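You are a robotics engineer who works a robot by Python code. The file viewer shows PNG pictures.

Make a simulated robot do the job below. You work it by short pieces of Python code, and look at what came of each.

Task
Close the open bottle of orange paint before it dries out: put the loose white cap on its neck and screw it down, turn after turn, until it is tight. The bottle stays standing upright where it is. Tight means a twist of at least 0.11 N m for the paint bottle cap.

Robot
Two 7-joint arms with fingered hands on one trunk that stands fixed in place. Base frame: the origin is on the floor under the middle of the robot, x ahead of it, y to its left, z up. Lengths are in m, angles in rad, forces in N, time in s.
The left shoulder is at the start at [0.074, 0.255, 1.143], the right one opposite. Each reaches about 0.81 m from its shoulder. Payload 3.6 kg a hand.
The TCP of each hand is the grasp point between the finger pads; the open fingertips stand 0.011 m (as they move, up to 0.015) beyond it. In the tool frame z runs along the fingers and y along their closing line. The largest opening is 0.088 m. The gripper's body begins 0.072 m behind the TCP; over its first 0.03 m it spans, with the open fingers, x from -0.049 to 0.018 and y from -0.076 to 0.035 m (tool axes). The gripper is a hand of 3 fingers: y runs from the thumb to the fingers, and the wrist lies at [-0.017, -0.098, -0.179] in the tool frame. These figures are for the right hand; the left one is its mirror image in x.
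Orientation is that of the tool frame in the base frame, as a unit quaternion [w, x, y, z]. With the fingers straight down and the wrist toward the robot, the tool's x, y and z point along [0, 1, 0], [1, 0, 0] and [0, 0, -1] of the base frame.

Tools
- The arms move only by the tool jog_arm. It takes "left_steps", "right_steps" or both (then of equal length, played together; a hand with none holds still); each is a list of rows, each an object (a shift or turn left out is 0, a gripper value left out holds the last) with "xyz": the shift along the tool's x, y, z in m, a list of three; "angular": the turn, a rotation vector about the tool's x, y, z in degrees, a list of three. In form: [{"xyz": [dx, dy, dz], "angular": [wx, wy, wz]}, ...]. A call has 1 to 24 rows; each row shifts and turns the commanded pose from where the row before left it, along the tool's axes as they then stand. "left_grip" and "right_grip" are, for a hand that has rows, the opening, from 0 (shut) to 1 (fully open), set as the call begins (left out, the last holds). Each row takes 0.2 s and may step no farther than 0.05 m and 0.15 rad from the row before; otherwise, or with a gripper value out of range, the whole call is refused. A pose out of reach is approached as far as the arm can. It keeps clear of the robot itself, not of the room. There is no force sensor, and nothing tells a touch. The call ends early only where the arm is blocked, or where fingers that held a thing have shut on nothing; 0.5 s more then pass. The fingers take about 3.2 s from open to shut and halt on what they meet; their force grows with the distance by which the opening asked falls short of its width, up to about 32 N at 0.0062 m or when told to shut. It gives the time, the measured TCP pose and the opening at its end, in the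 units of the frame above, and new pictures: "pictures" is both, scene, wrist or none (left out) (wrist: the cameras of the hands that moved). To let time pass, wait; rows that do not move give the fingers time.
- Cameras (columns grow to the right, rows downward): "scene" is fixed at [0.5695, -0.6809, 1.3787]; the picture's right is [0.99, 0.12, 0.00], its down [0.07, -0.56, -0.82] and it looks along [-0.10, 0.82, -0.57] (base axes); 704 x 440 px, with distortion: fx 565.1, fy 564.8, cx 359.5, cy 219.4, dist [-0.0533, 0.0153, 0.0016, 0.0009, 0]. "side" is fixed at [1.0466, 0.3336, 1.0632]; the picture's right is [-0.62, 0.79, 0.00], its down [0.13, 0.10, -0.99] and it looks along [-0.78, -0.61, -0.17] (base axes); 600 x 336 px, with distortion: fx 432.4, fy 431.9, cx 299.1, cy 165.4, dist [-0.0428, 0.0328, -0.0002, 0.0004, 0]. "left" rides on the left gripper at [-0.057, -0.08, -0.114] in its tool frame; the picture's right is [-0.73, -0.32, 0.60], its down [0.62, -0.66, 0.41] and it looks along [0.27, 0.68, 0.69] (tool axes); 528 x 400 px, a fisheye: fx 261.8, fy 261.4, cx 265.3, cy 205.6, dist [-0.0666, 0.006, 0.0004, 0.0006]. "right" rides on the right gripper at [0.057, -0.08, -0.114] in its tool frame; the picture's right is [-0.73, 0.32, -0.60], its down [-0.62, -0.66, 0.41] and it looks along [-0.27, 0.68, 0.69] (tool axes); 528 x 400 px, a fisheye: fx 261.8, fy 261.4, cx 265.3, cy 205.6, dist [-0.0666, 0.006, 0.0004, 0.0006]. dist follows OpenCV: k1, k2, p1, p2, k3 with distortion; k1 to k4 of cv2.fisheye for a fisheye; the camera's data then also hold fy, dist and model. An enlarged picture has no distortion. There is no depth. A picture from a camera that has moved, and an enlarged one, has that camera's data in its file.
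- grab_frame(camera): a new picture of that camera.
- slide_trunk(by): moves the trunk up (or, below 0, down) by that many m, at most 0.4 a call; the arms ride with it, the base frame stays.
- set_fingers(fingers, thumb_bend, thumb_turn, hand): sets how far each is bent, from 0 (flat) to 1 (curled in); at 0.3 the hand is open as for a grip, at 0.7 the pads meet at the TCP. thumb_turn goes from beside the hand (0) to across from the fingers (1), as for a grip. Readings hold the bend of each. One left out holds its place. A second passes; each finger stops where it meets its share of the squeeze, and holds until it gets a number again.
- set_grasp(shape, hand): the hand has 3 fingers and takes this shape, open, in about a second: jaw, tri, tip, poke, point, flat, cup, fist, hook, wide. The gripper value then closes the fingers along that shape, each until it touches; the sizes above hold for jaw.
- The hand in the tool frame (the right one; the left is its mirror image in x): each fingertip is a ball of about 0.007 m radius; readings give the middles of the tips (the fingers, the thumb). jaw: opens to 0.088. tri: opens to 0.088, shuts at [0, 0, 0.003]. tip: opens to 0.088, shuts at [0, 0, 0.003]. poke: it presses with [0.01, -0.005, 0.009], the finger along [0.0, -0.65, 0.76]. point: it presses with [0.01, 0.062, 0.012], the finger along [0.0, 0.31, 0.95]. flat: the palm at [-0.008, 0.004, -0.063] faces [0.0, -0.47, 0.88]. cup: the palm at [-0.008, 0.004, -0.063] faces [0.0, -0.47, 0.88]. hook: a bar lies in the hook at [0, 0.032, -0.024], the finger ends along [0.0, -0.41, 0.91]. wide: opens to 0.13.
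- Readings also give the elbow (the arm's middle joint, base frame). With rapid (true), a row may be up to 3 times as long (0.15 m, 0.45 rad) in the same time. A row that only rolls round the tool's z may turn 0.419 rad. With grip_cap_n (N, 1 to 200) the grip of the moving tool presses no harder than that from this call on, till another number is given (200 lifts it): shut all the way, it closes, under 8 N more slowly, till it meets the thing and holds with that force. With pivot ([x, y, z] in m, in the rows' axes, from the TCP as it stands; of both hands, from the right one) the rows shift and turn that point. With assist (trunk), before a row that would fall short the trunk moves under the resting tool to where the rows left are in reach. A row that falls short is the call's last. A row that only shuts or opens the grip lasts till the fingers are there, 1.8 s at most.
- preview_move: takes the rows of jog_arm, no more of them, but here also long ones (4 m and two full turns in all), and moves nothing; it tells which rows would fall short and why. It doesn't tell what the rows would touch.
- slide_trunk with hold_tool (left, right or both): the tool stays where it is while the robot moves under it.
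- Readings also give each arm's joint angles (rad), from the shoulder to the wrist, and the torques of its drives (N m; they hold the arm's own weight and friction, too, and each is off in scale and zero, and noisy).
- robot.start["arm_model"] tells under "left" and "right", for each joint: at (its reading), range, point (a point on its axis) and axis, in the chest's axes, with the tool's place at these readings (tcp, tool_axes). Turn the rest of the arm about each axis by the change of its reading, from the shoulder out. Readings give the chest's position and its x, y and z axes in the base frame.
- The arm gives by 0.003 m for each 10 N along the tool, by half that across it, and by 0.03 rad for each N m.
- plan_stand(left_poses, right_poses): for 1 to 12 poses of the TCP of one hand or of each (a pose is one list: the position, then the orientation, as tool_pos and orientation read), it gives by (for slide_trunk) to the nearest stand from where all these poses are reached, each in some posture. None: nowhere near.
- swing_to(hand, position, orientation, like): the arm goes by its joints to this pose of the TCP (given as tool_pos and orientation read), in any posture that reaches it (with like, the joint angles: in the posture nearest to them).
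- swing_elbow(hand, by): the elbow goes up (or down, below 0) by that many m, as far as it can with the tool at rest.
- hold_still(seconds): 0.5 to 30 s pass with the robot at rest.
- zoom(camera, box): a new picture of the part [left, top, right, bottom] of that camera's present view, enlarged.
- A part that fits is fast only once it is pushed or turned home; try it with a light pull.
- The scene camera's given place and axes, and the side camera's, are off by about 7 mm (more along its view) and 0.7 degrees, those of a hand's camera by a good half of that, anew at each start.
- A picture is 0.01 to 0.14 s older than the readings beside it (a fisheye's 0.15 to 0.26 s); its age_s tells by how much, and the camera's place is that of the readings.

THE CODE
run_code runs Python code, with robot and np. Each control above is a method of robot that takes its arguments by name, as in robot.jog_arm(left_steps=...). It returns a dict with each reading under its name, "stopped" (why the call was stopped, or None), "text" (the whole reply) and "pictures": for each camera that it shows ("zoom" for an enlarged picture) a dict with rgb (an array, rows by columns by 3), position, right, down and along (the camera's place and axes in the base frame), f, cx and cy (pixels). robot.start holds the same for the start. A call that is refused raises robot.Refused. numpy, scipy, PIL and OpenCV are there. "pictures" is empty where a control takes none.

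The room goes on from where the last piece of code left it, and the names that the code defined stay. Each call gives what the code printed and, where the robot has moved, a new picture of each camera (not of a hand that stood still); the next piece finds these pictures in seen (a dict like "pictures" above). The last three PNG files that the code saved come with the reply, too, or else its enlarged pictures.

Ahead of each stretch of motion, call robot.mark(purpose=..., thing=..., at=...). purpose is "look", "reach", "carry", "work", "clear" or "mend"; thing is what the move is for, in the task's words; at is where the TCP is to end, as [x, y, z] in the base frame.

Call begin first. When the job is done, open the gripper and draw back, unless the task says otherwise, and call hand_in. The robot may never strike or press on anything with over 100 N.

Request:
begin()

```text
The code runs in /workdir/runs/start0.
t: 0.0
left_tool_pos: [0.5336, 0.1156, 1.0798]
left_orientation: [-0.001, 0.707, 0.708, 0.0]
left_width: 0.0877
left_shape: jaw
left_bend: [0.3, 0.3, 0.97]
left_fingertips: [[-0.0097, 0.0517, 0.0028], [0.0095, 0.0513, 0.003], [0.0006, -0.0507, 0.0005]]
left_joint angles: [1.426, 0.372, -0.812, 1.904, 0.777, -2.016, 0.997]
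left_joint torques: [11.23, 0.56, 5.56, 0.81, -0.21, 0.22, 0.06]
left_elbow: [0.3663, 0.3484, 1.0781]
right_tool_pos: [0.3918, -0.3419, 0.9831]
right_orientation: [-0.002, 0.707, 0.707, 0.0]
right_width: 0.0877
right_shape: jaw
right_bend: [0.3, 0.3, 0.97]
right_fingertips: [[0.0108, 0.0511, 0.0027], [-0.0099, 0.0503, 0.0028], [-0.0002, -0.0513, 0.0008]]
right_joint angles: [0.316, 0.986, 0.192, 2.517, 0.99, -1.792, 0.681]
right_joint torques: [6.83, 5.65, 3.02, 0.66, -0.14, 0.21, -0.07]
right_elbow: [0.1315, -0.5178, 0.9831]
trunk travel left (down, up): [-0.287, 0.47]
chest position: [0.0581, -0.0003, 1.145]
chest axes: [[0.9897, 0.0001, -0.1434], [0.0, 1.0, 0.0007], [0.1434, -0.0007, 0.9897]]
at 0 s; pictures: scene, right, left, side
```

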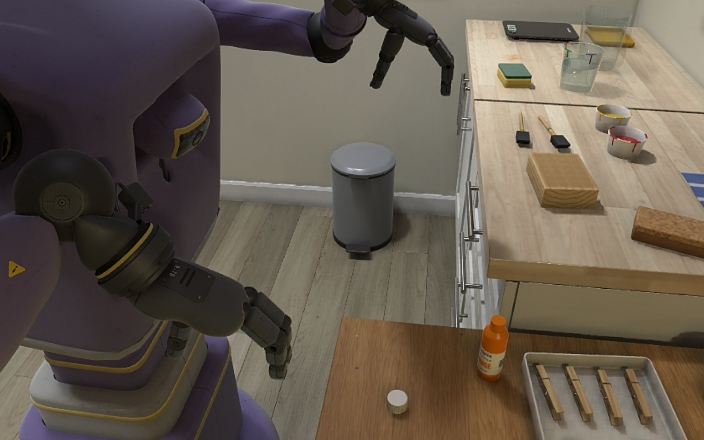

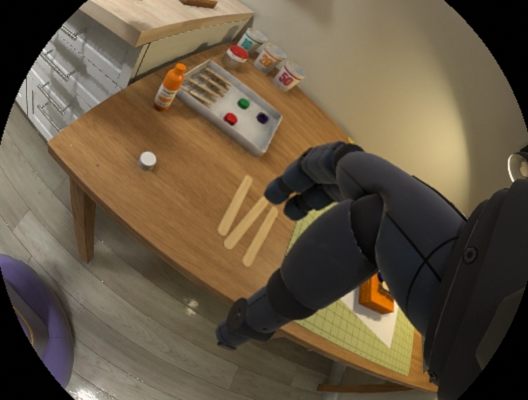

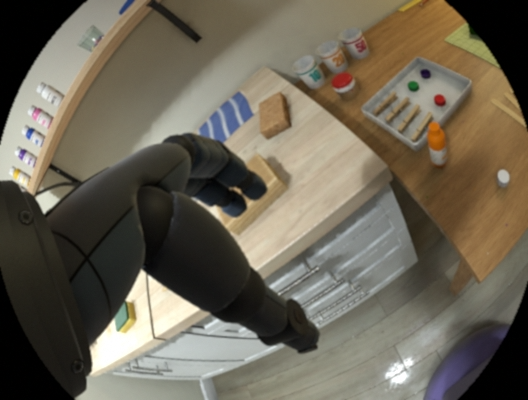

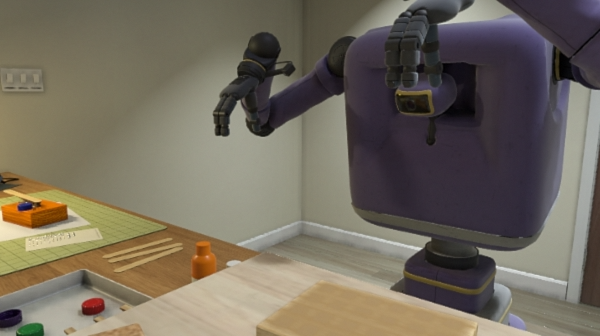

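```python
import cv2, json
from PIL import Image
s=robot.start
print(s.keys())
print(s['arm_model'])
for k,p in s['pictures'].items():
    print(k,{a:b for a,b in p.items() if a!='rgb'})
Z={}
def zoom(cam,box,name):
    r=robot.zoom(camera=cam,box=box)
    p=r['pictures']['zoom']
    Image.fromarray(p['rgb']).save(name+'.png')
    Z[name]=p
    print(name,p['rgb'].shape,{a:b for a,b in p.items() if a!='rgb'})
    return p
zoom('scene',[370,300,530,430],'z1')
zoom('side',[170,220,260,290],'z2')
zoom('right',[110,50,230,190],'z3')
```

```text
dict_keys(['stopped', 'text', 't', 'left_tool_pos', 'left_orientation', 'left_width', 'left_shape', 'left_bend', 'left_fingertips', 'left_joint angles', 'left_joint torques', 'left_elbow', 'right_tool_pos', 'right_orientation', 'right_width', 'right_shape', 'right_bend', 'right_fingertips', 'right_joint angles', 'right_joint torques', 'right_elbow', 'trunk travel left (down, up)', 'chest position', 'chest axes', 'pictures', 'arm_model'])
{'left': {'at': [1.42506, 0.37158, -0.81158, 1.90363, 0.77632, -2.01673, 0.99623], 'range': [[-1.15192, 2.96706], [-0.40143, 2.56563], [-2.56563, 2.56563], [0.03491, 2.51327], [-2.86234, 2.86234], [-2.00713, 2.00713], [-3.00197, 3.00197]], 'point': [[0.0162, 0.1874, 0.0004], [0.0162, 0.2554, 0.0003], [0.1026, 0.2894, -0.0121], [0.3144, 0.349, -0.0223], [0.3467, 0.2828, 0.0404], [0.3541, 0.1345, 0.1681], [0.3932, 0.1345, 0.1295]], 'axis': [[-0.0001, -1.0, 0.0007], [0.142, 0.0007, 0.9899], [-0.9223, -0.363, 0.1326], [0.1444, -0.6419, -0.7531], [-0.0375, 0.757, -0.6523], [-0.5898, -0.5437, -0.5971], [-0.7117, 0.0005, 0.7025]], 'slides': [False, False, False, False, False, False, False], 'tcp': [0.4769, 0.1177, 0.0053], 'tool_axes': [[0.0001, 1.0, -0.0006], [0.9893, 0.0, 0.1456], [0.1456, -0.0006, -0.9893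]]}, 'right': {'at': [0.31556, 0.98594, 0.19164, 2.51589, 0.9896, -1.79193, 0.68015], 'range': [[-1.15192, 2.96706], [-0.40143, 2.56563], [-2.56563, 2.56563], [0.03491, 2.51327], [-2.86234, 2.86234], [-2.00713, 2.00713], [-3.00197, 3.00197]], 'point': [[0.0162, -0.1858, 0.0006], [0.0162, -0.2538, 0.0007], [0.0324, -0.3319, -0.0483], [0.0959, -0.5171, -0.1493], [0.1544, -0.4772, -0.0836], [0.2281, -0.3568, 0.0522], [0.2673, -0.3568, 0.0135]], 'axis': [[-0.0001, -1.0, 0.0007], [-0.9496, -0.0001, -0.3135], [0.1729, -0.8342, -0.5236], [-0.4375, -0.5414, 0.718], [0.3766, 0.6147, 0.693], [0.4422, -0.7767, 0.4486], [0.7116, -0.0007, -0.7026]], 'slides': [False, False, False, False, False, False, False], 'tcp': [0.3509, -0.3402, -0.1107], 'tool_axes': [[-0.0004, 1.0, -0.0014], [0.9894, 0.0006, 0.1454], [0.1454, -0.0013, -0.9894]]}}
scene {'position': array([ 0.5695, -0.6809,  1.3787]), 'right': array([0.9923, 0.1236, 0.    ]), 'down': array([ 0.0698, -0.5608, -0.825 ]), 'along': array([-0.102 ,  0.8187, -0.5652]), 'f': 565.1, 'cx': 359.5, 'cy': 219.4, 'fy': 564.8, 'dist': array([-0.0533,  0.0153,  0.0016,  0.0009,  0.    ]), 'model': 'radial', 'age_s': 0.1}
right {'position': array([ 0.3119, -0.2836,  1.0966]), 'right': array([ 0.3186, -0.7349,  0.5986]), 'down': array([-0.6661, -0.623 , -0.4102]), 'along': array([ 0.6744, -0.2681, -0.688 ]), 'f': 261.8, 'cx': 265.3, 'cy': 205.6, 'fy': 261.4, 'dist': array([-0.0666,  0.006 ,  0.0004,  0.0006]), 'model': 'fisheye', 'age_s': 0.193}
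left {'position': array([0.4549, 0.0585, 1.1937]), 'right': array([-0.319 , -0.7339, -0.5997]), 'down': array([-0.6657,  0.6238, -0.4094]), 'along': array([ 0.6747,  0.2686, -0.6876]), 'f': 261.8, 'cx': 265.3, 'cy': 205.6, 'fy': 261.4, 'dist': array([-0.0666,  0.006 ,  0.0004,  0.0006]), 'model': 'fisheye', 'age_s': 0.188}
side {'position': array([1.0466, 0.3336, 1.0632]), 'right': array([-0.6178,  0.7863,  0.    ]), 'down': array([ 0.1328,  0.1043, -0.9856]), 'along': array([-0.775 , -0.6089, -0.1689]), 'f': 432.4, 'cx': 299.1, 'cy': 165.4, 'fy': 431.9, 'dist': array([-0.0428,  0.0328, -0.0002,  0.0004,  0.    ]), 'model': 'radial', 'age_s': 0.123}
z1 (442, 704, 3) {'position': array([ 0.5695, -0.6809,  1.3787]), 'right': array([0.9923, 0.1236, 0.    ]), 'down': array([ 0.0698, -0.5608, -0.825 ]), 'along': array([-0.102 ,  0.8187, -0.5652]), 'f': 1891.1, 'cx': 46.3, 'cy': -270.1, 'age_s': 0.1}
z2 (332, 600, 3) {'position': array([1.0466, 0.3336, 1.0632]), 'right': array([-0.6178,  0.7863,  0.    ]), 'down': array([ 0.1328,  0.1043, -0.9856]), 'along': array([-0.775 , -0.6089, -0.1689]), 'f': 2024.7, 'cx': 695.9, 'cy': -256.5, 'age_s': 0.123}
z3 (528, 528, 3) {'position': array([ 0.3119, -0.2836,  1.0966]), 'right': array([ 0.3186, -0.7349,  0.5986]), 'down': array([-0.6661, -0.623 , -0.4102]), 'along': array([ 0.6744, -0.2681, -0.688 ]), 'f': 658.8, 'cx': 591.3, 'cy': 567.4, 'age_s': 0.193}
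at 0 s; pictures: z1.png, z2.png, z3.png
```

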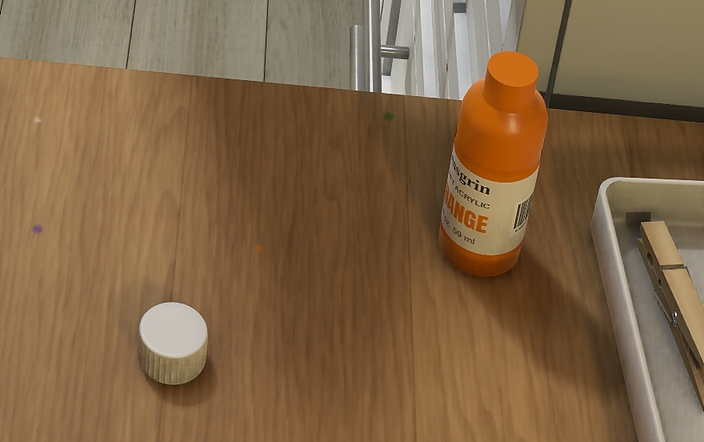

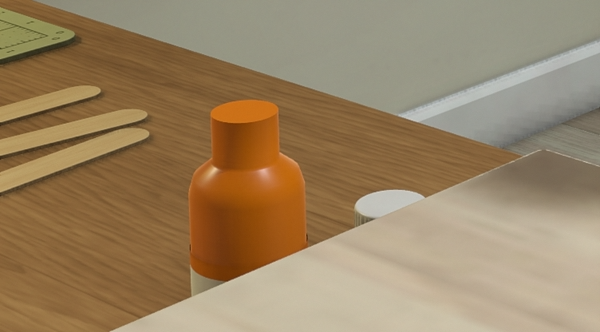

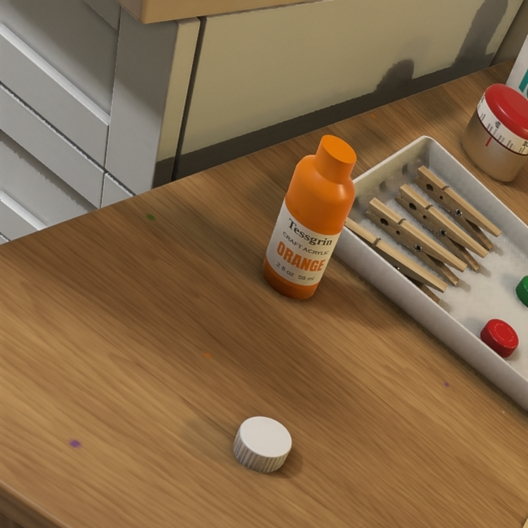

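```python
zoom('left',[410,105,528,205],'z4')
def ray(p,u,v):
    if 'dist' in p:
        K=np.array([[p['f'],0,p['cx']],[0,p.get('fy',p['f']),p['cy']],[0,0,1]])
        pt=np.array([[[u,v]]],float)
        if p['model']=='fisheye': x,y=cv2.fisheye.undistortPoints(pt,K,np.array(p['dist']))[0,0]
        else: x,y=cv2.undistortPoints(pt,K,np.array(p['dist']))[0,0]
    else:
        x,y=(u-p['cx'])/p['f'],(v-p['cy'])/p['f']
    d=x*np.array(p['right'])+y*np.array(p['down'])+np.array(p['along'])
    return np.array(p['position']),d/np.linalg.norm(d)
def tri(rs):
    A=np.zeros((3,3));b=np.zeros(3)
    for o,d in rs:
        M=np.eye(3)-np.outer(d,d);A+=M;b+=M@o
    x=np.linalg.solve(A,b)
    return x,[np.round((np.eye(3)-np.outer(d,d))@(o-x),4) for o,d in rs]
def onz(r,z):
    o,d=r;return o+d*(z-o[2])/d[2]
def proj(p,X):
    X=np.atleast_2d(X)-p['position']
    c=np.stack([X@p['right'],X@p['down'],X@p['along']],1)
    K=np.array([[p['f'],0,p['cx']],[0,p.get('fy',p['f']),p['cy']],[0,0,1]])
    if 'dist' not in p: return c[:,:2]/c[:,2:]*p['f']+[p['cx'],p['cy']]
    if p['model']=='fisheye': return cv2.fisheye.projectPoints(c[None].astype(float),np.zeros(3),np.zeros(3),K,np.array(p['dist']))[0][0]
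    return cv2.projectPoints(c.astype(float),np.zeros(3),np.zeros(3),K,np.array(p['dist']))[0][:,0]
np.set_printoptions(precision=4,suppress=True)
print(tri([ray(Z['z1'],512.5,69.5),ray(Z['z2'],244.5,111),ray(Z['z3'],339,150)]))
print(tri([ray(Z['z1'],173.5,330),ray(Z['z2'],390,204),ray(Z['z3'],263.5,437)]))
```

```text
z4 (528, 528, 3) {'position': array([0.4549, 0.0585, 1.1937]), 'right': array([-0.319 , -0.7339, -0.5997]), 'down': array([-0.6657,  0.6238, -0.4094]), 'along': array([ 0.6747,  0.2686, -0.6876]), 'f': 246.5, 'cx': -0.8, 'cy': 528.5, 'age_s': 0.188}
(array([ 0.6799, -0.1288,  0.8518]), [array([ 0.004 , -0.0001,  0.0008]), array([-0.0027,  0.0013,  0.0019]), array([-0.0013, -0.0012, -0.0026])])
(array([ 0.555 , -0.2   ,  0.7638]), [array([0.0047, 0.0011, 0.0008]), array([-0.0017,  0.0006,  0.0018]), array([-0.003 , -0.0017, -0.0026])])
at 0 s; pictures: z4.png
```

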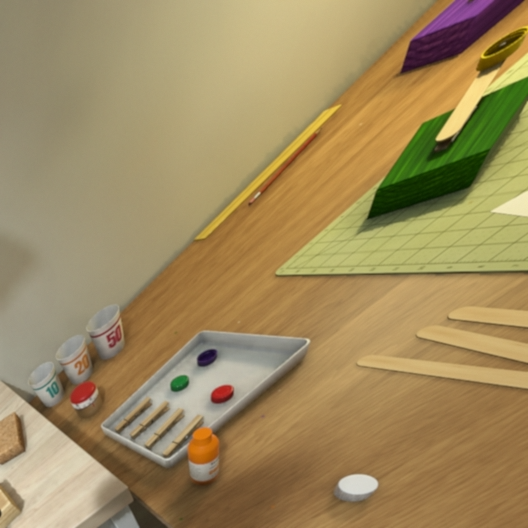

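```python
zoom('scene',[440,220,704,385],'z5')
zoom('right',[40,0,290,200],'z6')
zoom('side',[0,200,300,336],'z7')
```

```text
z5 (442, 704, 3) {'position': array([ 0.5695, -0.6809,  1.3787]), 'right': array([0.9923, 0.1236, 0.    ]), 'down': array([ 0.0698, -0.5608, -0.825 ]), 'along': array([-0.102 ,  0.8187, -0.5652]), 'f': 1469.9, 'cx': -209.7, 'cy': 1.1, 'age_s': 0.1}
z6 (528, 528, 3) {'position': array([ 0.3119, -0.2836,  1.0966]), 'right': array([ 0.3186, -0.7349,  0.5986]), 'down': array([-0.6661, -0.623 , -0.4102]), 'along': array([ 0.6744, -0.2681, -0.688 ]), 'f': 232.2, 'cx': 497.8, 'cy': 497.8, 'age_s': 0.193}
z7 (332, 600, 3) {'position': array([1.0466, 0.3336, 1.0632]), 'right': array([-0.6178,  0.7863,  0.    ]), 'down': array([ 0.1328,  0.1043, -0.9856]), 'along': array([-0.775 , -0.6089, -0.1689]), 'f': 851.9, 'cx': 598.1, 'cy': -12.4, 'age_s': 0.123}
at 0 s; pictures: z5.png, z6.png, z7.png
```

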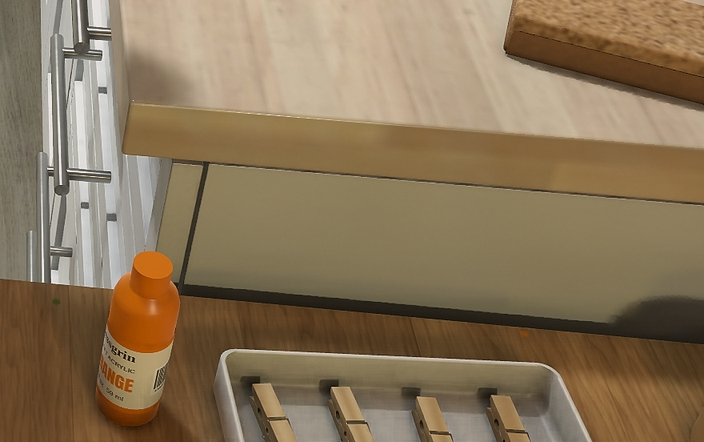

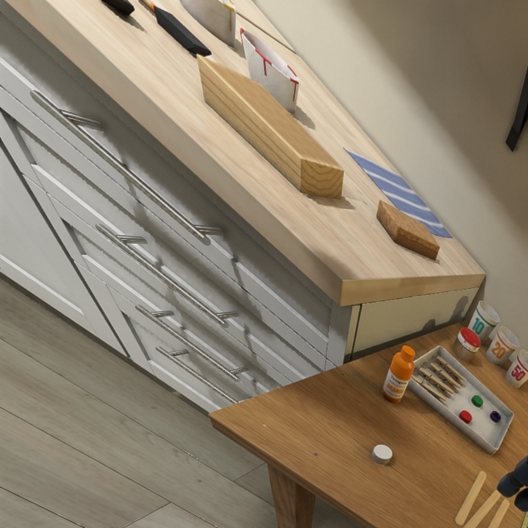

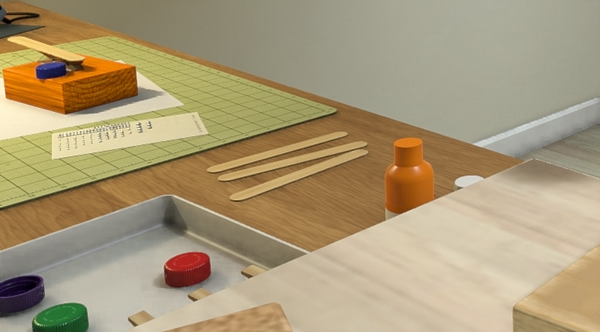

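```python
zoom('scene',[100,220,360,400],'z8')
zoom('scene',[300,0,480,112],'z9')
zoom('left',[340,90,470,210],'z10')
```

```text
z8 (442, 704, 3) {'position': array([ 0.5695, -0.6809,  1.3787]), 'right': array([0.9923, 0.1236, 0.    ]), 'down': array([ 0.0698, -0.5608, -0.825 ]), 'along': array([-0.102 ,  0.8187, -0.5652]), 'f': 1365.0, 'cx': 669.8, 'cy': -1.1, 'age_s': 0.1}
z9 (442, 704, 3) {'position': array([ 0.5695, -0.6809,  1.3787]), 'right': array([0.9923, 0.1236, 0.    ]), 'down': array([ 0.0698, -0.5608, -0.825 ]), 'along': array([-0.102 ,  0.8187, -0.5652]), 'f': 2182.2, 'cx': 233.0, 'cy': 857.7, 'age_s': 0.1}
z10 (528, 528, 3) {'position': array([0.4549, 0.0585, 1.1937]), 'right': array([-0.319 , -0.7339, -0.5997]), 'down': array([-0.6657,  0.6238, -0.4094]), 'along': array([ 0.6747,  0.2686, -0.6876]), 'f': 572.3, 'cx': -169.1, 'cy': 454.3, 'age_s': 0.188}
at 0 s; pictures: z8.png, z9.png, z10.png
```

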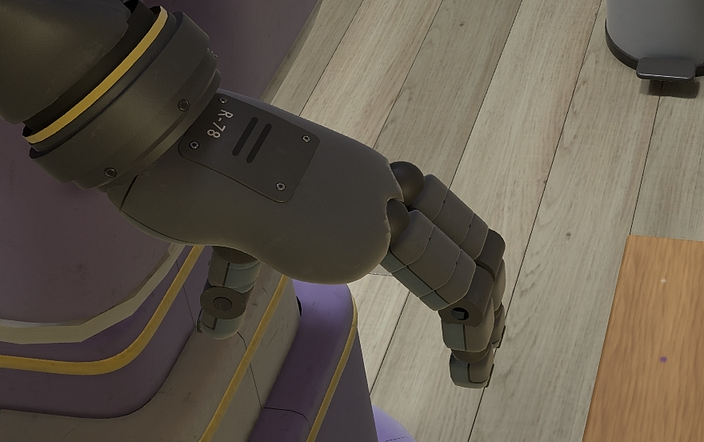

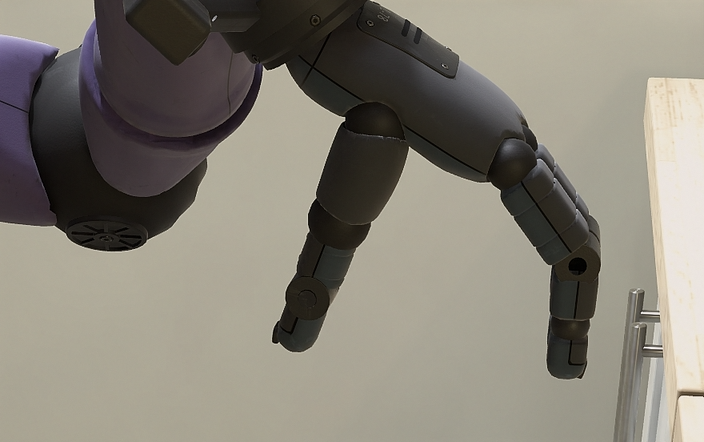

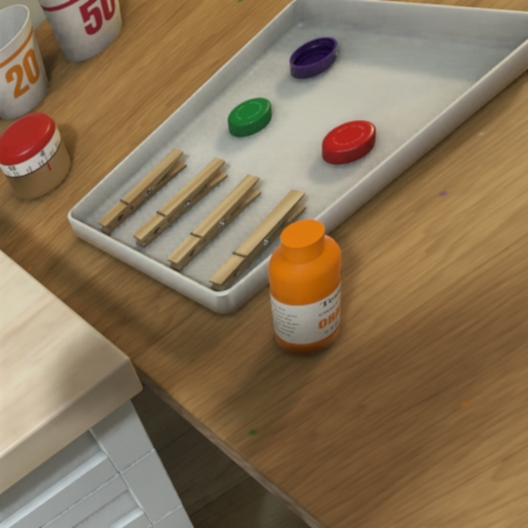

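```python
from scipy.spatial.transform import Rotation as Ro
from scipy.optimize import least_squares
def Rq(q): return Ro.from_quat([q[1],q[2],q[3],q[0]]).as_matrix()
def qR(R):
    x,y,z,w=Ro.from_matrix(R).as_quat(); return [float(w),float(x),float(y),float(z)]
zoom('side',[170,20,330,150],'z11')
zoom('side',[340,0,500,100],'z12')
def overlay(name,pts,out,rad=None):
    p=Z[name];im=p['rgb'].copy()
    for X in pts:
        u,v=proj(p,X)[0]
        r=3 if rad is None else rad*p['f']/((X-p['position'])@p['along'])
        cv2.circle(im,(int(u*16),int(v*16)),int(abs(r)*16),(0,255,0),1,cv2.LINE_AA,4)
    if out: Image.fromarray(im).save(out)
    return im
tips=[]
for h in ['left','right']:
    R=Rq(s[h+'_orientation']);P=np.array(s[h+'_tool_pos'])
    tips+=[P+R@np.array(t) for t in s[h+'_fingertips']]
a=overlay('z8',tips,None,.007);b=overlay('z9',tips,None,.007)
Image.fromarray(np.vstack([a,b])).save('o1.png')
a=overlay('z11',tips,None,.007);b=overlay('z12',tips,None,.007)
Image.fromarray(np.vstack([a,b])).save('o2.png')
obs={'neck':[('z1',512.5,69.5),('z2',244.5,111),('z3',339,150),('z10',302.5,234.5)],
'cap':[('z1',173.5,330),('z2',390,204),('z3',263.5,437),('z4',357.5,484)],
'gs':[('z1',388,116),('z3',150,217),('z10',252,432)],
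'ps':[('z1',37.5,229),('z3',75,443)],
'os':[('z1',259,248),('z3',208,355),('z10',467,404)],
'cc':[('z5',131,102),('z6',343,281),('z7',533,158),('z10',137,362)],
'cb':[('z5',123,154),('z6',340,306),('z10',142,390)],
'red':[('z3',499,334),('z7',187,262),('z10',349,138)],
'ps2':[('z3',446,384),('z10',442,193)],
'tray':[('z1',603,183),('z3',427,139) ],
'tray2':[('z1',603,183),('z10',222,295) ],
'tcorner':[('z8',628,236),('z6',209,414)]}
del obs['tray']
for k,o in obs.items(): print(k,tri([ray(Z[n],u,v) for n,u,v in o]))
```

```text
z11 (332, 600, 3) {'position': array([1.0466, 0.3336, 1.0632]), 'right': array([-0.6178,  0.7863,  0.    ]), 'down': array([ 0.1328,  0.1043, -0.9856]), 'along': array([-0.775 , -0.6089, -0.1689]), 'f': 1094.0, 'cx': 425.2, 'cy': 370.9, 'age_s': 0.123}
z12 (332, 600, 3) {'position': array([1.0466, 0.3336, 1.0632]), 'right': array([-0.6178,  0.7863,  0.    ]), 'down': array([ 0.1328,  0.1043, -0.9856]), 'along': array([-0.775 , -0.6089, -0.1689]), 'f': 1408.8, 'cx': -97.4, 'cy': 545.2, 'age_s': 0.123}
neck (array([ 0.6783, -0.1308,  0.8526]), [array([0.0053, 0.0003, 0.0015]), array([-0.0024,  0.0018,  0.0003]), array([-0.0015,  0.0001, -0.0022]), array([-0.0014, -0.0022,  0.0003])])
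cap (array([ 0.5533, -0.2017,  0.7649]), [array([0.0065, 0.0016, 0.0012]), array([-0.0011,  0.001 , -0.    ]), array([-0.0025, -0.0004, -0.0019]), array([-0.0029, -0.0023,  0.0007])])
gs (array([ 0.6442, -0.0587,  0.7461]), [array([0.004 , 0.0019, 0.0023]), array([-0.0022, -0.    , -0.0021]), array([-0.0018, -0.0018, -0.0003])])
ps (array([ 0.496 , -0.1402,  0.7417]), [array([0.002 , 0.0027, 0.0021]), array([-0.002 , -0.0027, -0.0021])])
os (array([ 0.5867, -0.1435,  0.748 ]), [array([0.0057, 0.0021, 0.002 ]), array([-0.002 , -0.0004, -0.0017]), array([-0.0037, -0.0017, -0.0003])])
cc (array([ 0.6719, -0.0173,  0.8654]), [array([0.0067, 0.0008, 0.0025]), array([-0.0011, -0.0003, -0.002 ]), array([-0.0025,  0.0022,  0.0009]), array([-0.0031, -0.0028, -0.0014])])
cb (array([ 0.6759, -0.0159,  0.8263]), [array([0.0034, 0.0013, 0.0022]), array([-0.0015,  0.0005, -0.0015]), array([-0.0018, -0.0018, -0.0007])])
red (array([ 0.7771, -0.2563,  0.7625]), [array([-0.0013,  0.0025, -0.0016]), array([ 0.0011, -0.0005, -0.    ]), array([ 0.0002, -0.002 ,  0.0016])])
ps2 (array([ 0.7014, -0.2511,  0.7502]), [array([-0.0009,  0.0007, -0.001 ]), array([ 0.0009, -0.0007,  0.001 ])])
tray2 (array([ 0.7302, -0.1138,  0.7766]), [array([0.0022, 0.0006, 0.0012]), array([-0.0022, -0.0006, -0.0012])])
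tcorner (array([ 0.4595, -0.0357,  0.7369]), [array([0.0015, 0.0025, 0.0023]), array([-0.0015, -0.0025, -0.0023])])
at 0 s; pictures: z12.png, o1.png, o2.png
```

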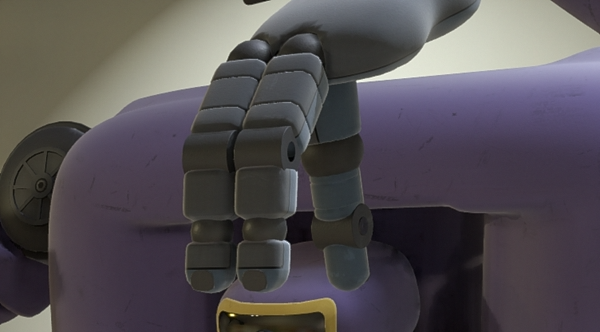

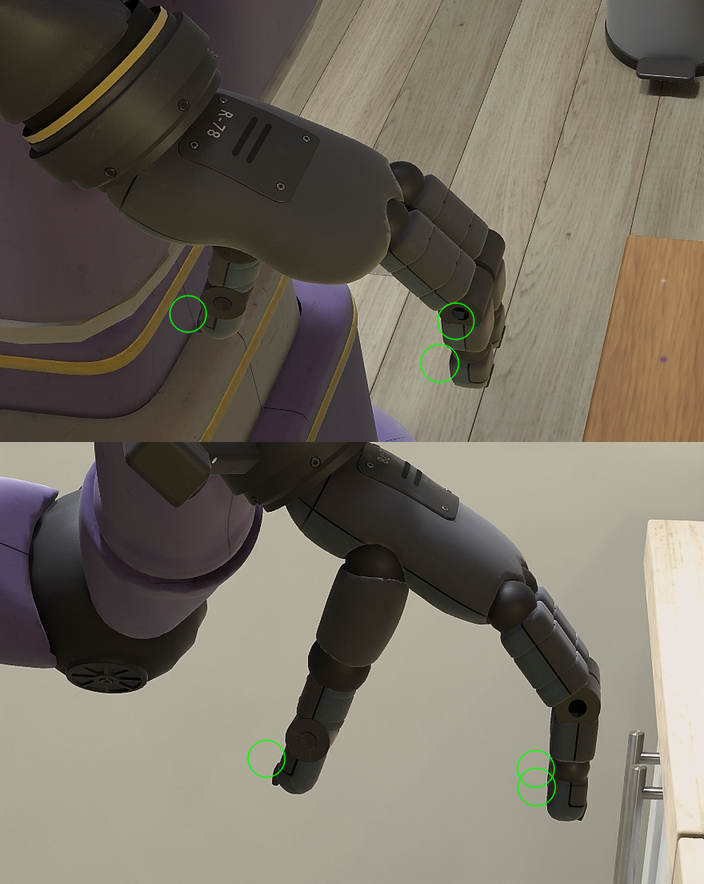

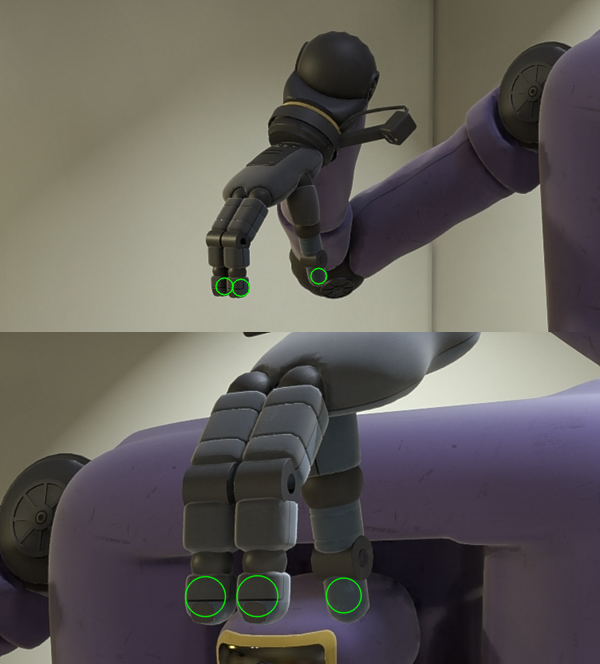

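```python
camof={'z1':'scene','z5':'scene','z8':'scene','z9':'scene','z2':'side','z7':'side','z11':'side','z12':'side','z3':'right','z6':'right','z4':'left','z10':'left'}
known=[('z8',220,321,tips[5]),('z8',470,369,tips[4]),('z9',297,332,tips[2]),('z9',566,361,tips[0]),('z12',207,273,tips[0]),('z12',262,273,tips[1]),('z12',347,273,tips[2]),('z11',220,289,tips[4]),('z11',239,290,tips[3])]
cams=['scene','side','right','left']
def corr(p,e):
    A=np.stack([p['right'],p['down'],p['along']],1)
    U,_,Vt=np.linalg.svd(A);A=U@Vt
    B=A@Ro.from_rotvec(e[3:]).as_matrix()
    q=dict(p);q['position']=np.array(p['position'])+A@e[:3];q['right'],q['down'],q['along']=B.T
    return q
flat=['gs','ps','os','ps2']
def ba():
    names=list(obs)
    x0=np.concatenate([np.zeros(24)]+[tri([ray(Z[n],u,v) for n,u,v in obs[k]])[0] for k in names])
    def res(x,pr=False):
        E={c:x[6*i:6*i+6] for i,c in enumerate(cams)}
        C={n:corr(Z[n],E[camof[n]]) for n in camof}
        X={k:x[24+3*i:27+3*i] for i,k in enumerate(names)}
        r=[]
        for k in names:
            for n,u,v in obs[k]:
                d=(proj(C[n],X[k])[0]-[u,v]); sg=4 if k in('cc','cb','tray2','tcorner') else 1.0
                if pr: print(k,n,d.round(1),end='; ')
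                r+=list(d/sg)
        for n,u,v,P in known:
            d=proj(C[n],P)[0]-[u,v]
            if pr: print('K',n,d.round(1),end='; ')
            r+=list(d/3)
        for c in cams:
            k=1 if c in('scene','side') else .55
            r+=list(E[c][:3]/(k*np.array([.004,.004,.007])))+list(E[c][3:]/(k*.008))
        zz=np.array([X[k][2] for k in flat]);r+=list((zz-zz.mean())/.0003)
        if pr: return E,X
        return np.array(r)
    so=least_squares(res,x0,x_scale=.001)
    E,X=res(so.x,True);print('\ncost',so.cost)
    cov=np.linalg.inv(so.jac.T@so.jac);sd=np.sqrt(np.diag(cov))
    for c in cams: print(c,E[c])
    for i,k in enumerate(names): print(k,X[k],sd[24+3*i:27+3*i])
    return E,X
E,X=ba()
def CZ(n): return corr(Z[n],E[camof[n]])
tz=X['os'][2]
for nm,n,u,v,z in [('table edge','z1',0,58,tz),('table edge','z1',700,121,tz),('tray edge','z1',594,208,X['tray2'][2]),('tray edge','z1',650,440,X['tray2'][2]),('counter edge','z5',700,146,X['cc'][2]),('counter front','z5',121,5,X['cc'][2])]:
    print(nm,onz(ray(CZ(n),u,v),z))
print('handle',tri([ray(CZ('z5'),61,190),ray(CZ('z6'),204,237)]))
```

```text
neck z1 [-0.1 -0.4]; neck z2 [-0.5 -0.2]; neck z3 [-0.7  0.7]; neck z10 [-0.2 -0. ]; cap z1 [-0.3 -0.4]; cap z2 [0.1 0.4]; cap z3 [ 1.1 -0.3]; cap z4 [0.3 0.8]; gs z1 [ 0.8 -0. ]; gs z3 [-0.2 -0.6]; gs z10 [1.2 0.5]; ps z1 [0.2 0.4]; ps z3 [-0.3 -0. ]; os z1 [-0.2  0.4]; os z3 [-0.6 -0.1]; os z10 [-0.2 -0.6]; cc z5 [-3.3  2.8]; cc z6 [-0.2  0.7]; cc z7 [ 0.3 -1.1]; cc z10 [-3.9 -2.4]; cb z5 [-0.  0.]; cb z6 [-0.6  0.2]; cb z10 [-0.1 -0.3]; red z3 [1.2 0.6]; red z7 [ 0.8 -0. ]; red z10 [-0.7  0.2]; ps2 z3 [-0.1 -0.2]; ps2 z10 [ 0.1 -0.1]; tray2 z1 [ 0.6 -0.3]; tray2 z10 [0.9 0.7]; tcorner z8 [-0.  0.]; tcorner z6 [-0.  -0.1]; K z8 [-0.4 -1.2]; K z8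 [-1.5  0.5]; K z9 [ 0.1 -0. ]; K z9 [-0.3 -0.4]; K z12 [ 1.6 -0.1]; K z12 [-0.9  0. ]; K z12 [-0.5 -0.8]; K z11 [ 1.3 -0.8]; K z11 [-1.1 -0.3]; 
cost 14.734903600407769
scene [-0.0078 -0.0042 -0.0062  0.0003 -0.0046 -0.0018]
side [-0.0021 -0.0026  0.0037  0.0008  0.0045 -0.0068]
right [ 0.0004 -0.001  -0.0068  0.002  -0.0001  0.0023]
left [ 0.0002  0.0009  0.0015 -0.0059 -0.0007 -0.0028]
neck [ 0.6741 -0.1278  0.8559] [0.0011 0.0011 0.001 ]
cap [ 0.5491 -0.1993  0.7677] [0.001  0.0011 0.0012]
gs [ 0.6378 -0.0565  0.752 ] [0.0012 0.0013 0.0014]
ps [ 0.4875 -0.1426  0.7521] [0.0011 0.0012 0.0014]
os [ 0.5817 -0.1408  0.7521] [0.0011 0.0011 0.0014]
cc [ 0.6665 -0.0157  0.8697] [0.0019 0.0019 0.0019]
cb [ 0.6687 -0.0138  0.8323] [0.0022 0.0024 0.003 ]
red [ 0.7752 -0.252   0.7658] [0.0014 0.0014 0.0016]
ps2 [ 0.7013 -0.2472  0.752 ] [0.0016 0.0013 0.0014]
tray2 [ 0.7237 -0.1096  0.7782] [0.002  0.0023 0.0029]
tcorner [ 0.4506 -0.0428  0.7517] [0.0025 0.0058 0.007 ]
table edge [ 0.4561 -0.0421  0.7521]
table edge [ 0.7783 -0.0416  0.7521]
tray edge [ 0.7181 -0.1242  0.7782]
tray edge [ 0.7266 -0.2342  0.7782]
counter edge [ 0.9723 -0.0127  0.8697]
counter front [0.6683 0.0845 0.8697]
handle (array([0.6378, 0.1129, 0.7571]), [array([ 0.0089, -0.0335, -0.0373]), array([-0.0089,  0.0335,  0.0373])])
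at 0 s; pictures: none, as the robot has not moved
```

```python
zoom('scene',[435,312,550,384],'z13');camof['z13']='scene'
zoom('scene',[340,366,455,438],'z14');camof['z14']='scene'
def ring(im,p,c,r,col=(0,255,0),R=np.eye(3),k=1):
    t=np.linspace(0,2*np.pi,60)
    P=np.array(c)+(R@np.stack([r*np.cos(t),r*np.sin(t),0*t])).T
    uv=(proj(p,P)+.5)*k-.5
    cv2.polylines(im,[(uv*16).astype(np.int32)],True,col,1,cv2.LINE_AA,4)
N=X['neck'];Cp=X['cap']
ims=[]
for n in ['z13','z14','z2']:
    p=CZ(n);im=cv2.resize(p['rgb'],None,fx=2,fy=2,interpolation=cv2.INTER_CUBIC)
    ring(im,p,N,.0102,k=2);ring(im,p,N-[0,0,.015],.0102,k=2);ring(im,p,N-[0,0,.028],.0175,k=2);ring(im,p,[N[0],N[1],tz],.0175,k=2)
    ring(im,p,Cp,.0135,k=2);ring(im,p,[Cp[0],Cp[1],tz],.0135,k=2)
    Image.fromarray(im).save('o_'+n+'.png')
```

```text
z13 (442, 704, 3) {'position': array([ 0.5695, -0.6809,  1.3787]), 'right': array([0.9923, 0.1236, 0.    ]), 'down': array([ 0.0698, -0.5608, -0.825 ]), 'along': array([-0.102 ,  0.8187, -0.5652]), 'f': 3410.2, 'cx': -455.9, 'cy': -560.1, 'age_s': 0.1}
z14 (442, 704, 3) {'position': array([ 0.5695, -0.6809,  1.3787]), 'right': array([0.9923, 0.1236, 0.    ]), 'down': array([ 0.0698, -0.5608, -0.825 ]), 'along': array([-0.102 ,  0.8187, -0.5652]), 'f': 3410.2, 'cx': 121.2, 'cy': -887.4, 'age_s': 0.1}
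at 0 s; pictures: o_z13.png, o_z14.png, o_z2.png
```

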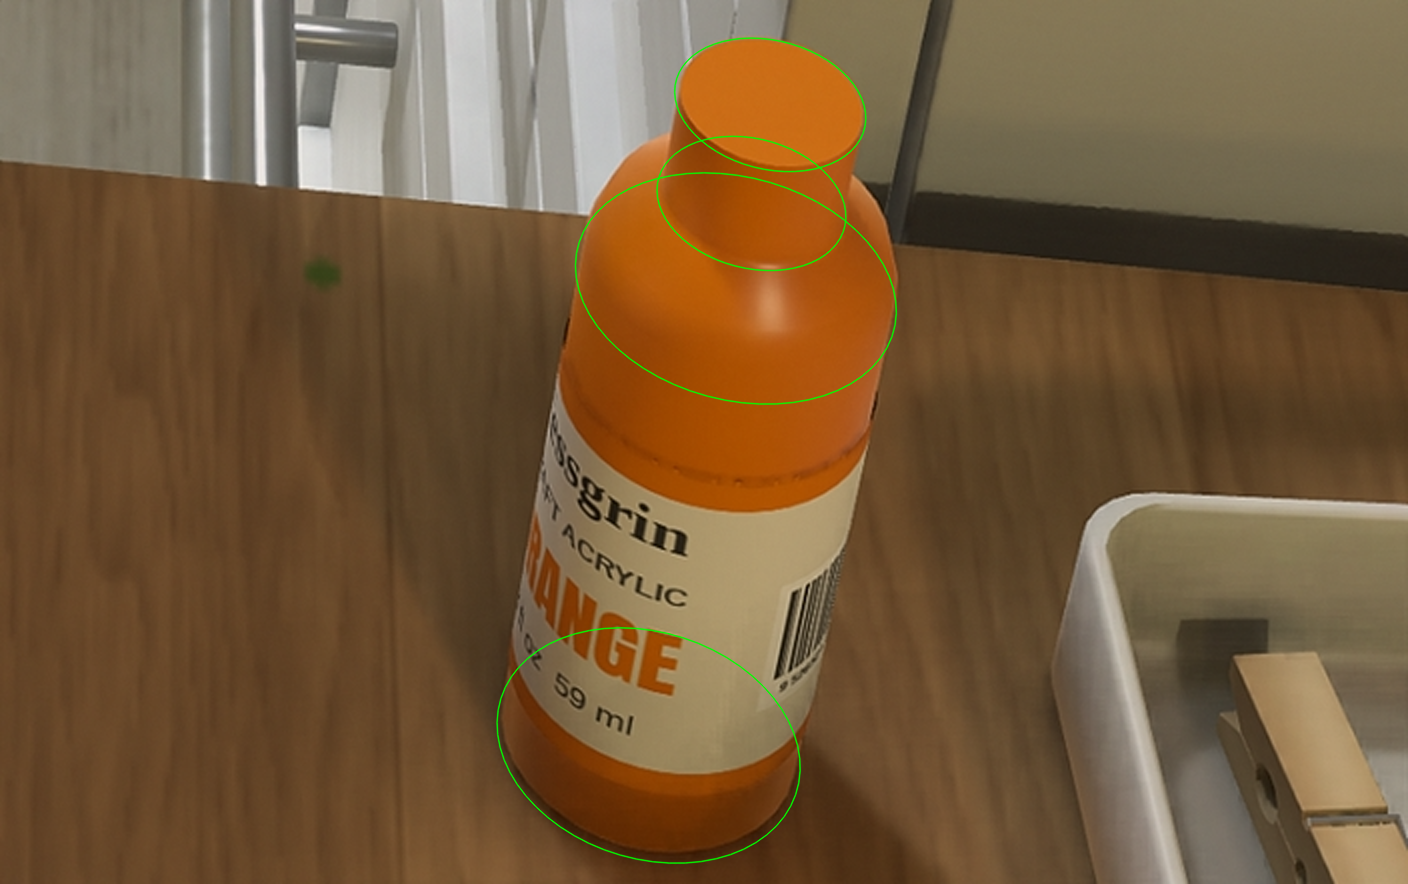

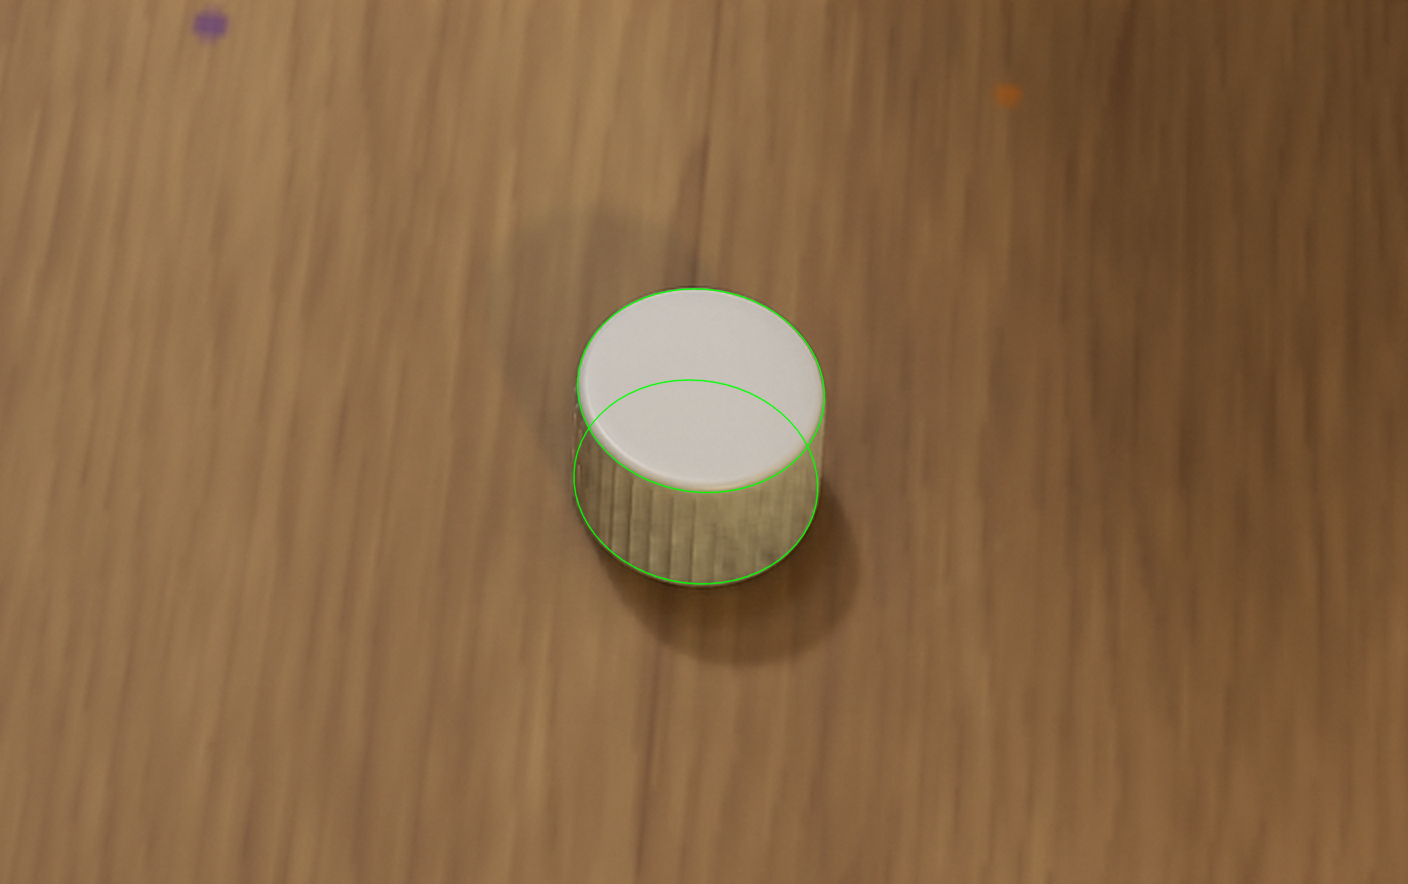

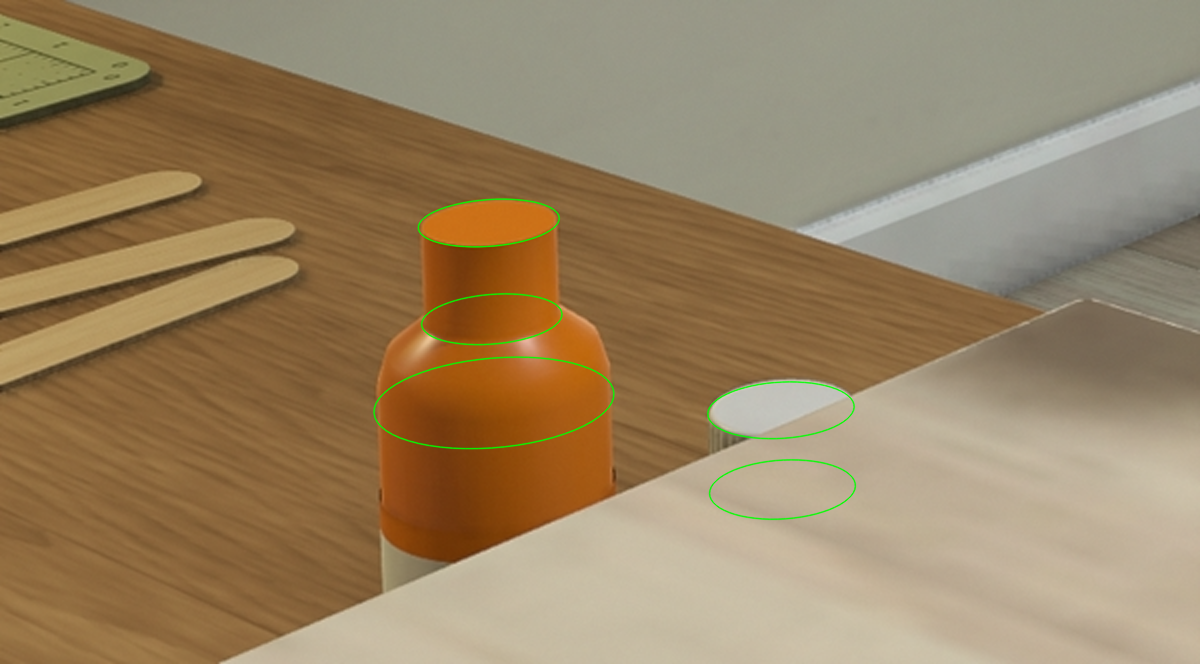

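```python
def Rdown(psi):
    a=np.radians(psi);y=np.array([np.cos(a),np.sin(a),0]);z=np.array([0,0,-1.]);return np.stack([np.cross(y,z),y,z],1)
def Rside(yaw,pitch):
    a=np.radians(yaw);b=np.radians(pitch)
    z=np.array([np.cos(a)*np.cos(b),np.sin(a)*np.cos(b),-np.sin(b)]);y=np.array([-np.sin(a),np.cos(a),0]);return np.stack([np.cross(y,z),y,z],1)
def pose(P,R): return [float(v) for v in P]+qR(R)
B=np.array([N[0],N[1],0.80])
for yaw in (-30,-45,-60):
    r=robot.plan_stand(left_poses=[pose(B,Rside(yaw,15))]);print(yaw,r['text'])
for ps in ([60,0,-30],[90,0,-60],[120,60,0,-60],[120,60,0,-90],[150,90,0,-90],[150,90,0,-90,-120],[180,90,0,-90]):
    r=robot.plan_stand(left_poses=[pose(B,Rside(-45,15))],right_poses=[pose(N+[0,0,.005],Rdown(p)) for p in ps]+[pose(Cp,Rdown(ps[0]))]);print(ps,r['text'])
```

```text
-30 by: -0.2
-45 by: -0.2
-60 by: -0.2
[60, 0, -30] by: -0.2
[90, 0, -60] by: -0.2
[120, 60, 0, -60] by: None
[120, 60, 0, -90] by: None
[150, 90, 0, -90] by: None
[150, 90, 0, -90, -120] by: None
[180, 90, 0, -90] by: None
at 0 s; pictures: scene, side
```

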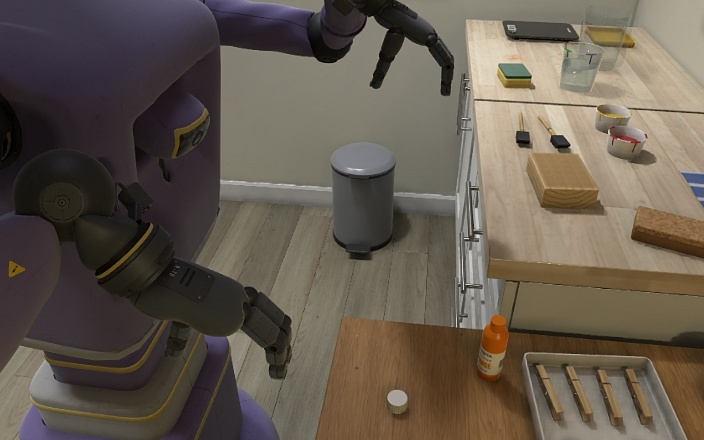

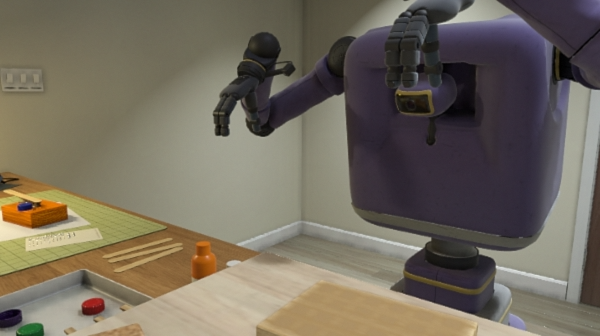

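```python
for p in (130,120,110,100,90,75,60,30,0,-30,-60,-75,-90,-105,-120):
    r=robot.plan_stand(right_poses=[pose(N+[0,0,.005],Rdown(p))]);print(p,r['text'],end=' | ')
print()
for yaw in (-15,-30,-45,-60):
  for pit in (5,15,25,35):
    r=robot.plan_stand(left_poses=[pose(B,Rside(yaw,pit))]);print(yaw,pit,r['text'],end=' | ')
  print()
print(r.keys())
AM=s['arm_model']
def fk(h,q,full=False):
    m=AM[h];R=np.eye(3);t=np.zeros(3);pts=[];axs=[]
    for i in range(7):
        p=np.array(m['point'][i]);a=np.array(m['axis'][i]);a=a/np.linalg.norm(a)
        pts.append(R@p+t);axs.append(R@a)
        Ri=Ro.from_rotvec(a*(q[i]-m['at'][i])).as_matrix()
        t=t+R@(p-Ri@p);R=R@Ri
    P=R@np.array(m['tcp'])+t;T=R@np.array(m['tool_axes']).T
    return (P,T,np.array(pts),np.array(axs)) if full else (P,T)
m=AM['right'];pp=np.array(m['point']);print(np.linalg.norm(pp[3]-pp[1]),np.linalg.norm(pp[5]-pp[3]),np.array(m['tool_axes'])@(pp[5]-m['tcp']),np.array(m['tool_axes'])@(pp[6]-m['tcp']),np.array(m['tool_axes'])@np.array(m['axis'][6]))
```

```text
130 by: None | 120 by: None | 110 by: None | 100 by: -0.2 | 90 by: -0.2 | 75 by: -0.2 | 60 by: -0.2 | 30 by: -0.2 | 0 by: -0.1 | -30 by: -0.2 | -60 by: -0.2 | -75 by: -0.2 | -90 by: -0.2 | -105 by: None | -120 by: None | 
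-15 5 by: -0.2 | -15 15 by: -0.2 | -15 25 by: -0.2 | -15 35 by: None | 
-30 5 by: -0.2 | -30 15 by: -0.2 | -30 25 by: -0.2 | -30 35 by: -0.2 | 
-45 5 by: -0.2 | -45 15 by: -0.2 | -45 25 by: -0.2 | -45 35 by: -0.2 | 
-60 5 by: -0.2 | -60 15 by: -0.2 | -60 25 by: -0.2 | -60 35 by: -0.2 | 
dict_keys(['stopped', 'text', 'by', 'pictures'])
0.31333525176717664 0.2894394237141858 [-0.0168 -0.0978 -0.179 ] [-0.0167 -0.0647 -0.135 ] [-0.      0.6019  0.7986]
at 0 s; pictures: scene, side
```

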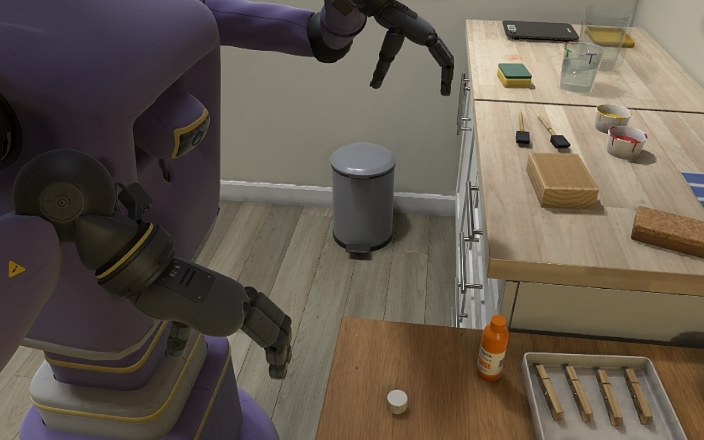

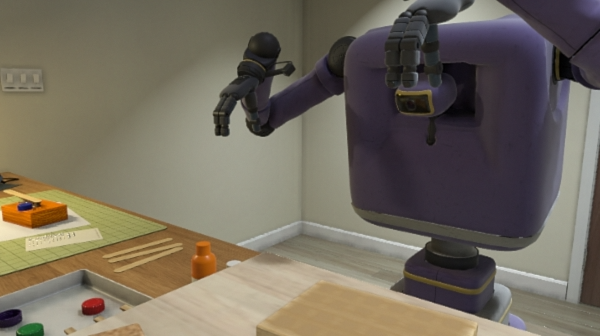

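```python
print('chest cam',tri([ray(corr(s['pictures']['scene'],E['scene']),197,135),ray(corr(s['pictures']['side'],E['side']),412,102)]))
last=s
cmd={h:(np.array(s[h+'_tool_pos']),Rq(s[h+'_orientation'])) for h in('left','right')}
def meas(h,r=None):
    r=r or last;return np.array(r[h+'_tool_pos']),Rq(r[h+'_orientation'])
def ease(n):
    t=np.arange(1,n+1)/n;return 0.5*t+0.5*(3*t**2-2*t**3)
def path(p0,p1,n,via=(),ts=None):
    P0,R0=p0;P1,R1=p1;w=Ro.from_matrix(R0.T@R1).as_rotvec();out=[]
    for t in (ease(n) if ts is None else ts):
        c=[np.array(P0)]+[np.array(v) for v in via]+[np.array(P1)]
        while len(c)>1: c=[(1-t)*a+t*b for a,b in zip(c,c[1:])]
        out.append((c[0],R0@Ro.from_rotvec(w*t).as_matrix()))
    return out
def rows(p0,ps):
    P,R=p0;o=[]
    for Q,S in ps:
        o.append({'xyz':[float(v) for v in R.T@(Q-P)],'angular':[float(v) for v in np.degrees(Ro.from_matrix(R.T@S).as_rotvec())]});P,R=Q,S
    return o
def show(r):
    print('t',r['t'],'stopped',r['stopped'],'chest',r['chest position'],r['chest axes'][0])
    for h in('left','right'):
        P,R=meas(h,r);print(h,P,'err',(P-cmd[h][0])*1000,'rot err',np.degrees(Ro.from_matrix(R@cmd[h][1].T).as_rotvec()).round(2),'psi %.1f'%np.degrees(np.arctan2(R[1,1],R[0,1])),'w',r[h+'_width'],r[h+'_bend'],'\n   tips',r[h+'_fingertips'],'\n   q',r[h+'_joint angles'],'tau',r[h+'_joint torques'],'elbow',r[h+'_elbow'])
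LOG=[]
def go(left=None,right=None,quiet=False,**kw):
    global last
    a={}
    if left: a['left_steps']=rows(cmd['left'],left)
    if right: a['right_steps']=rows(cmd['right'],right)
    r=robot.jog_arm(**a,**kw)
    if left: cmd['left']=left[-1]
    if right: cmd['right']=right[-1]
    last=r;LOG.append(r)
    if not quiet: show(r)
    if r['stopped']: print(r['text'])
    return r
def prev(left=None,right=None):
    a={}
    if left: a['left_steps']=rows(cmd['left'],left)
    if right: a['right_steps']=rows(cmd['right'],right)
    r=robot.preview_move(**a);print(r['text']);return r
RL=Rside(-35,15)
pl=path(cmd['left'],(np.array([0.565,-0.005,1.07]),RL),18)
pr=path(cmd['right'],(np.array([Cp[0],Cp[1],1.03]),Rdown(90)),18)
prev(pl,pr);
```

```text
chest cam (array([ 0.2495, -0.0157,  1.0467]), [array([ 0.0002, -0.0004, -0.001 ]), array([-0.0002,  0.0004,  0.001 ])])
every row is in reach
left fingertips at the last pose, as now bent (base frame): [[0.598, 0.035, 1.08], [0.594, 0.038, 1.061], [0.536, -0.046, 1.071]]
right fingertips at the last pose, as now bent (base frame): [[0.538, -0.147, 1.028], [0.558, -0.147, 1.028], [0.548, -0.249, 1.03]]
at 0 s; pictures: scene, side
```

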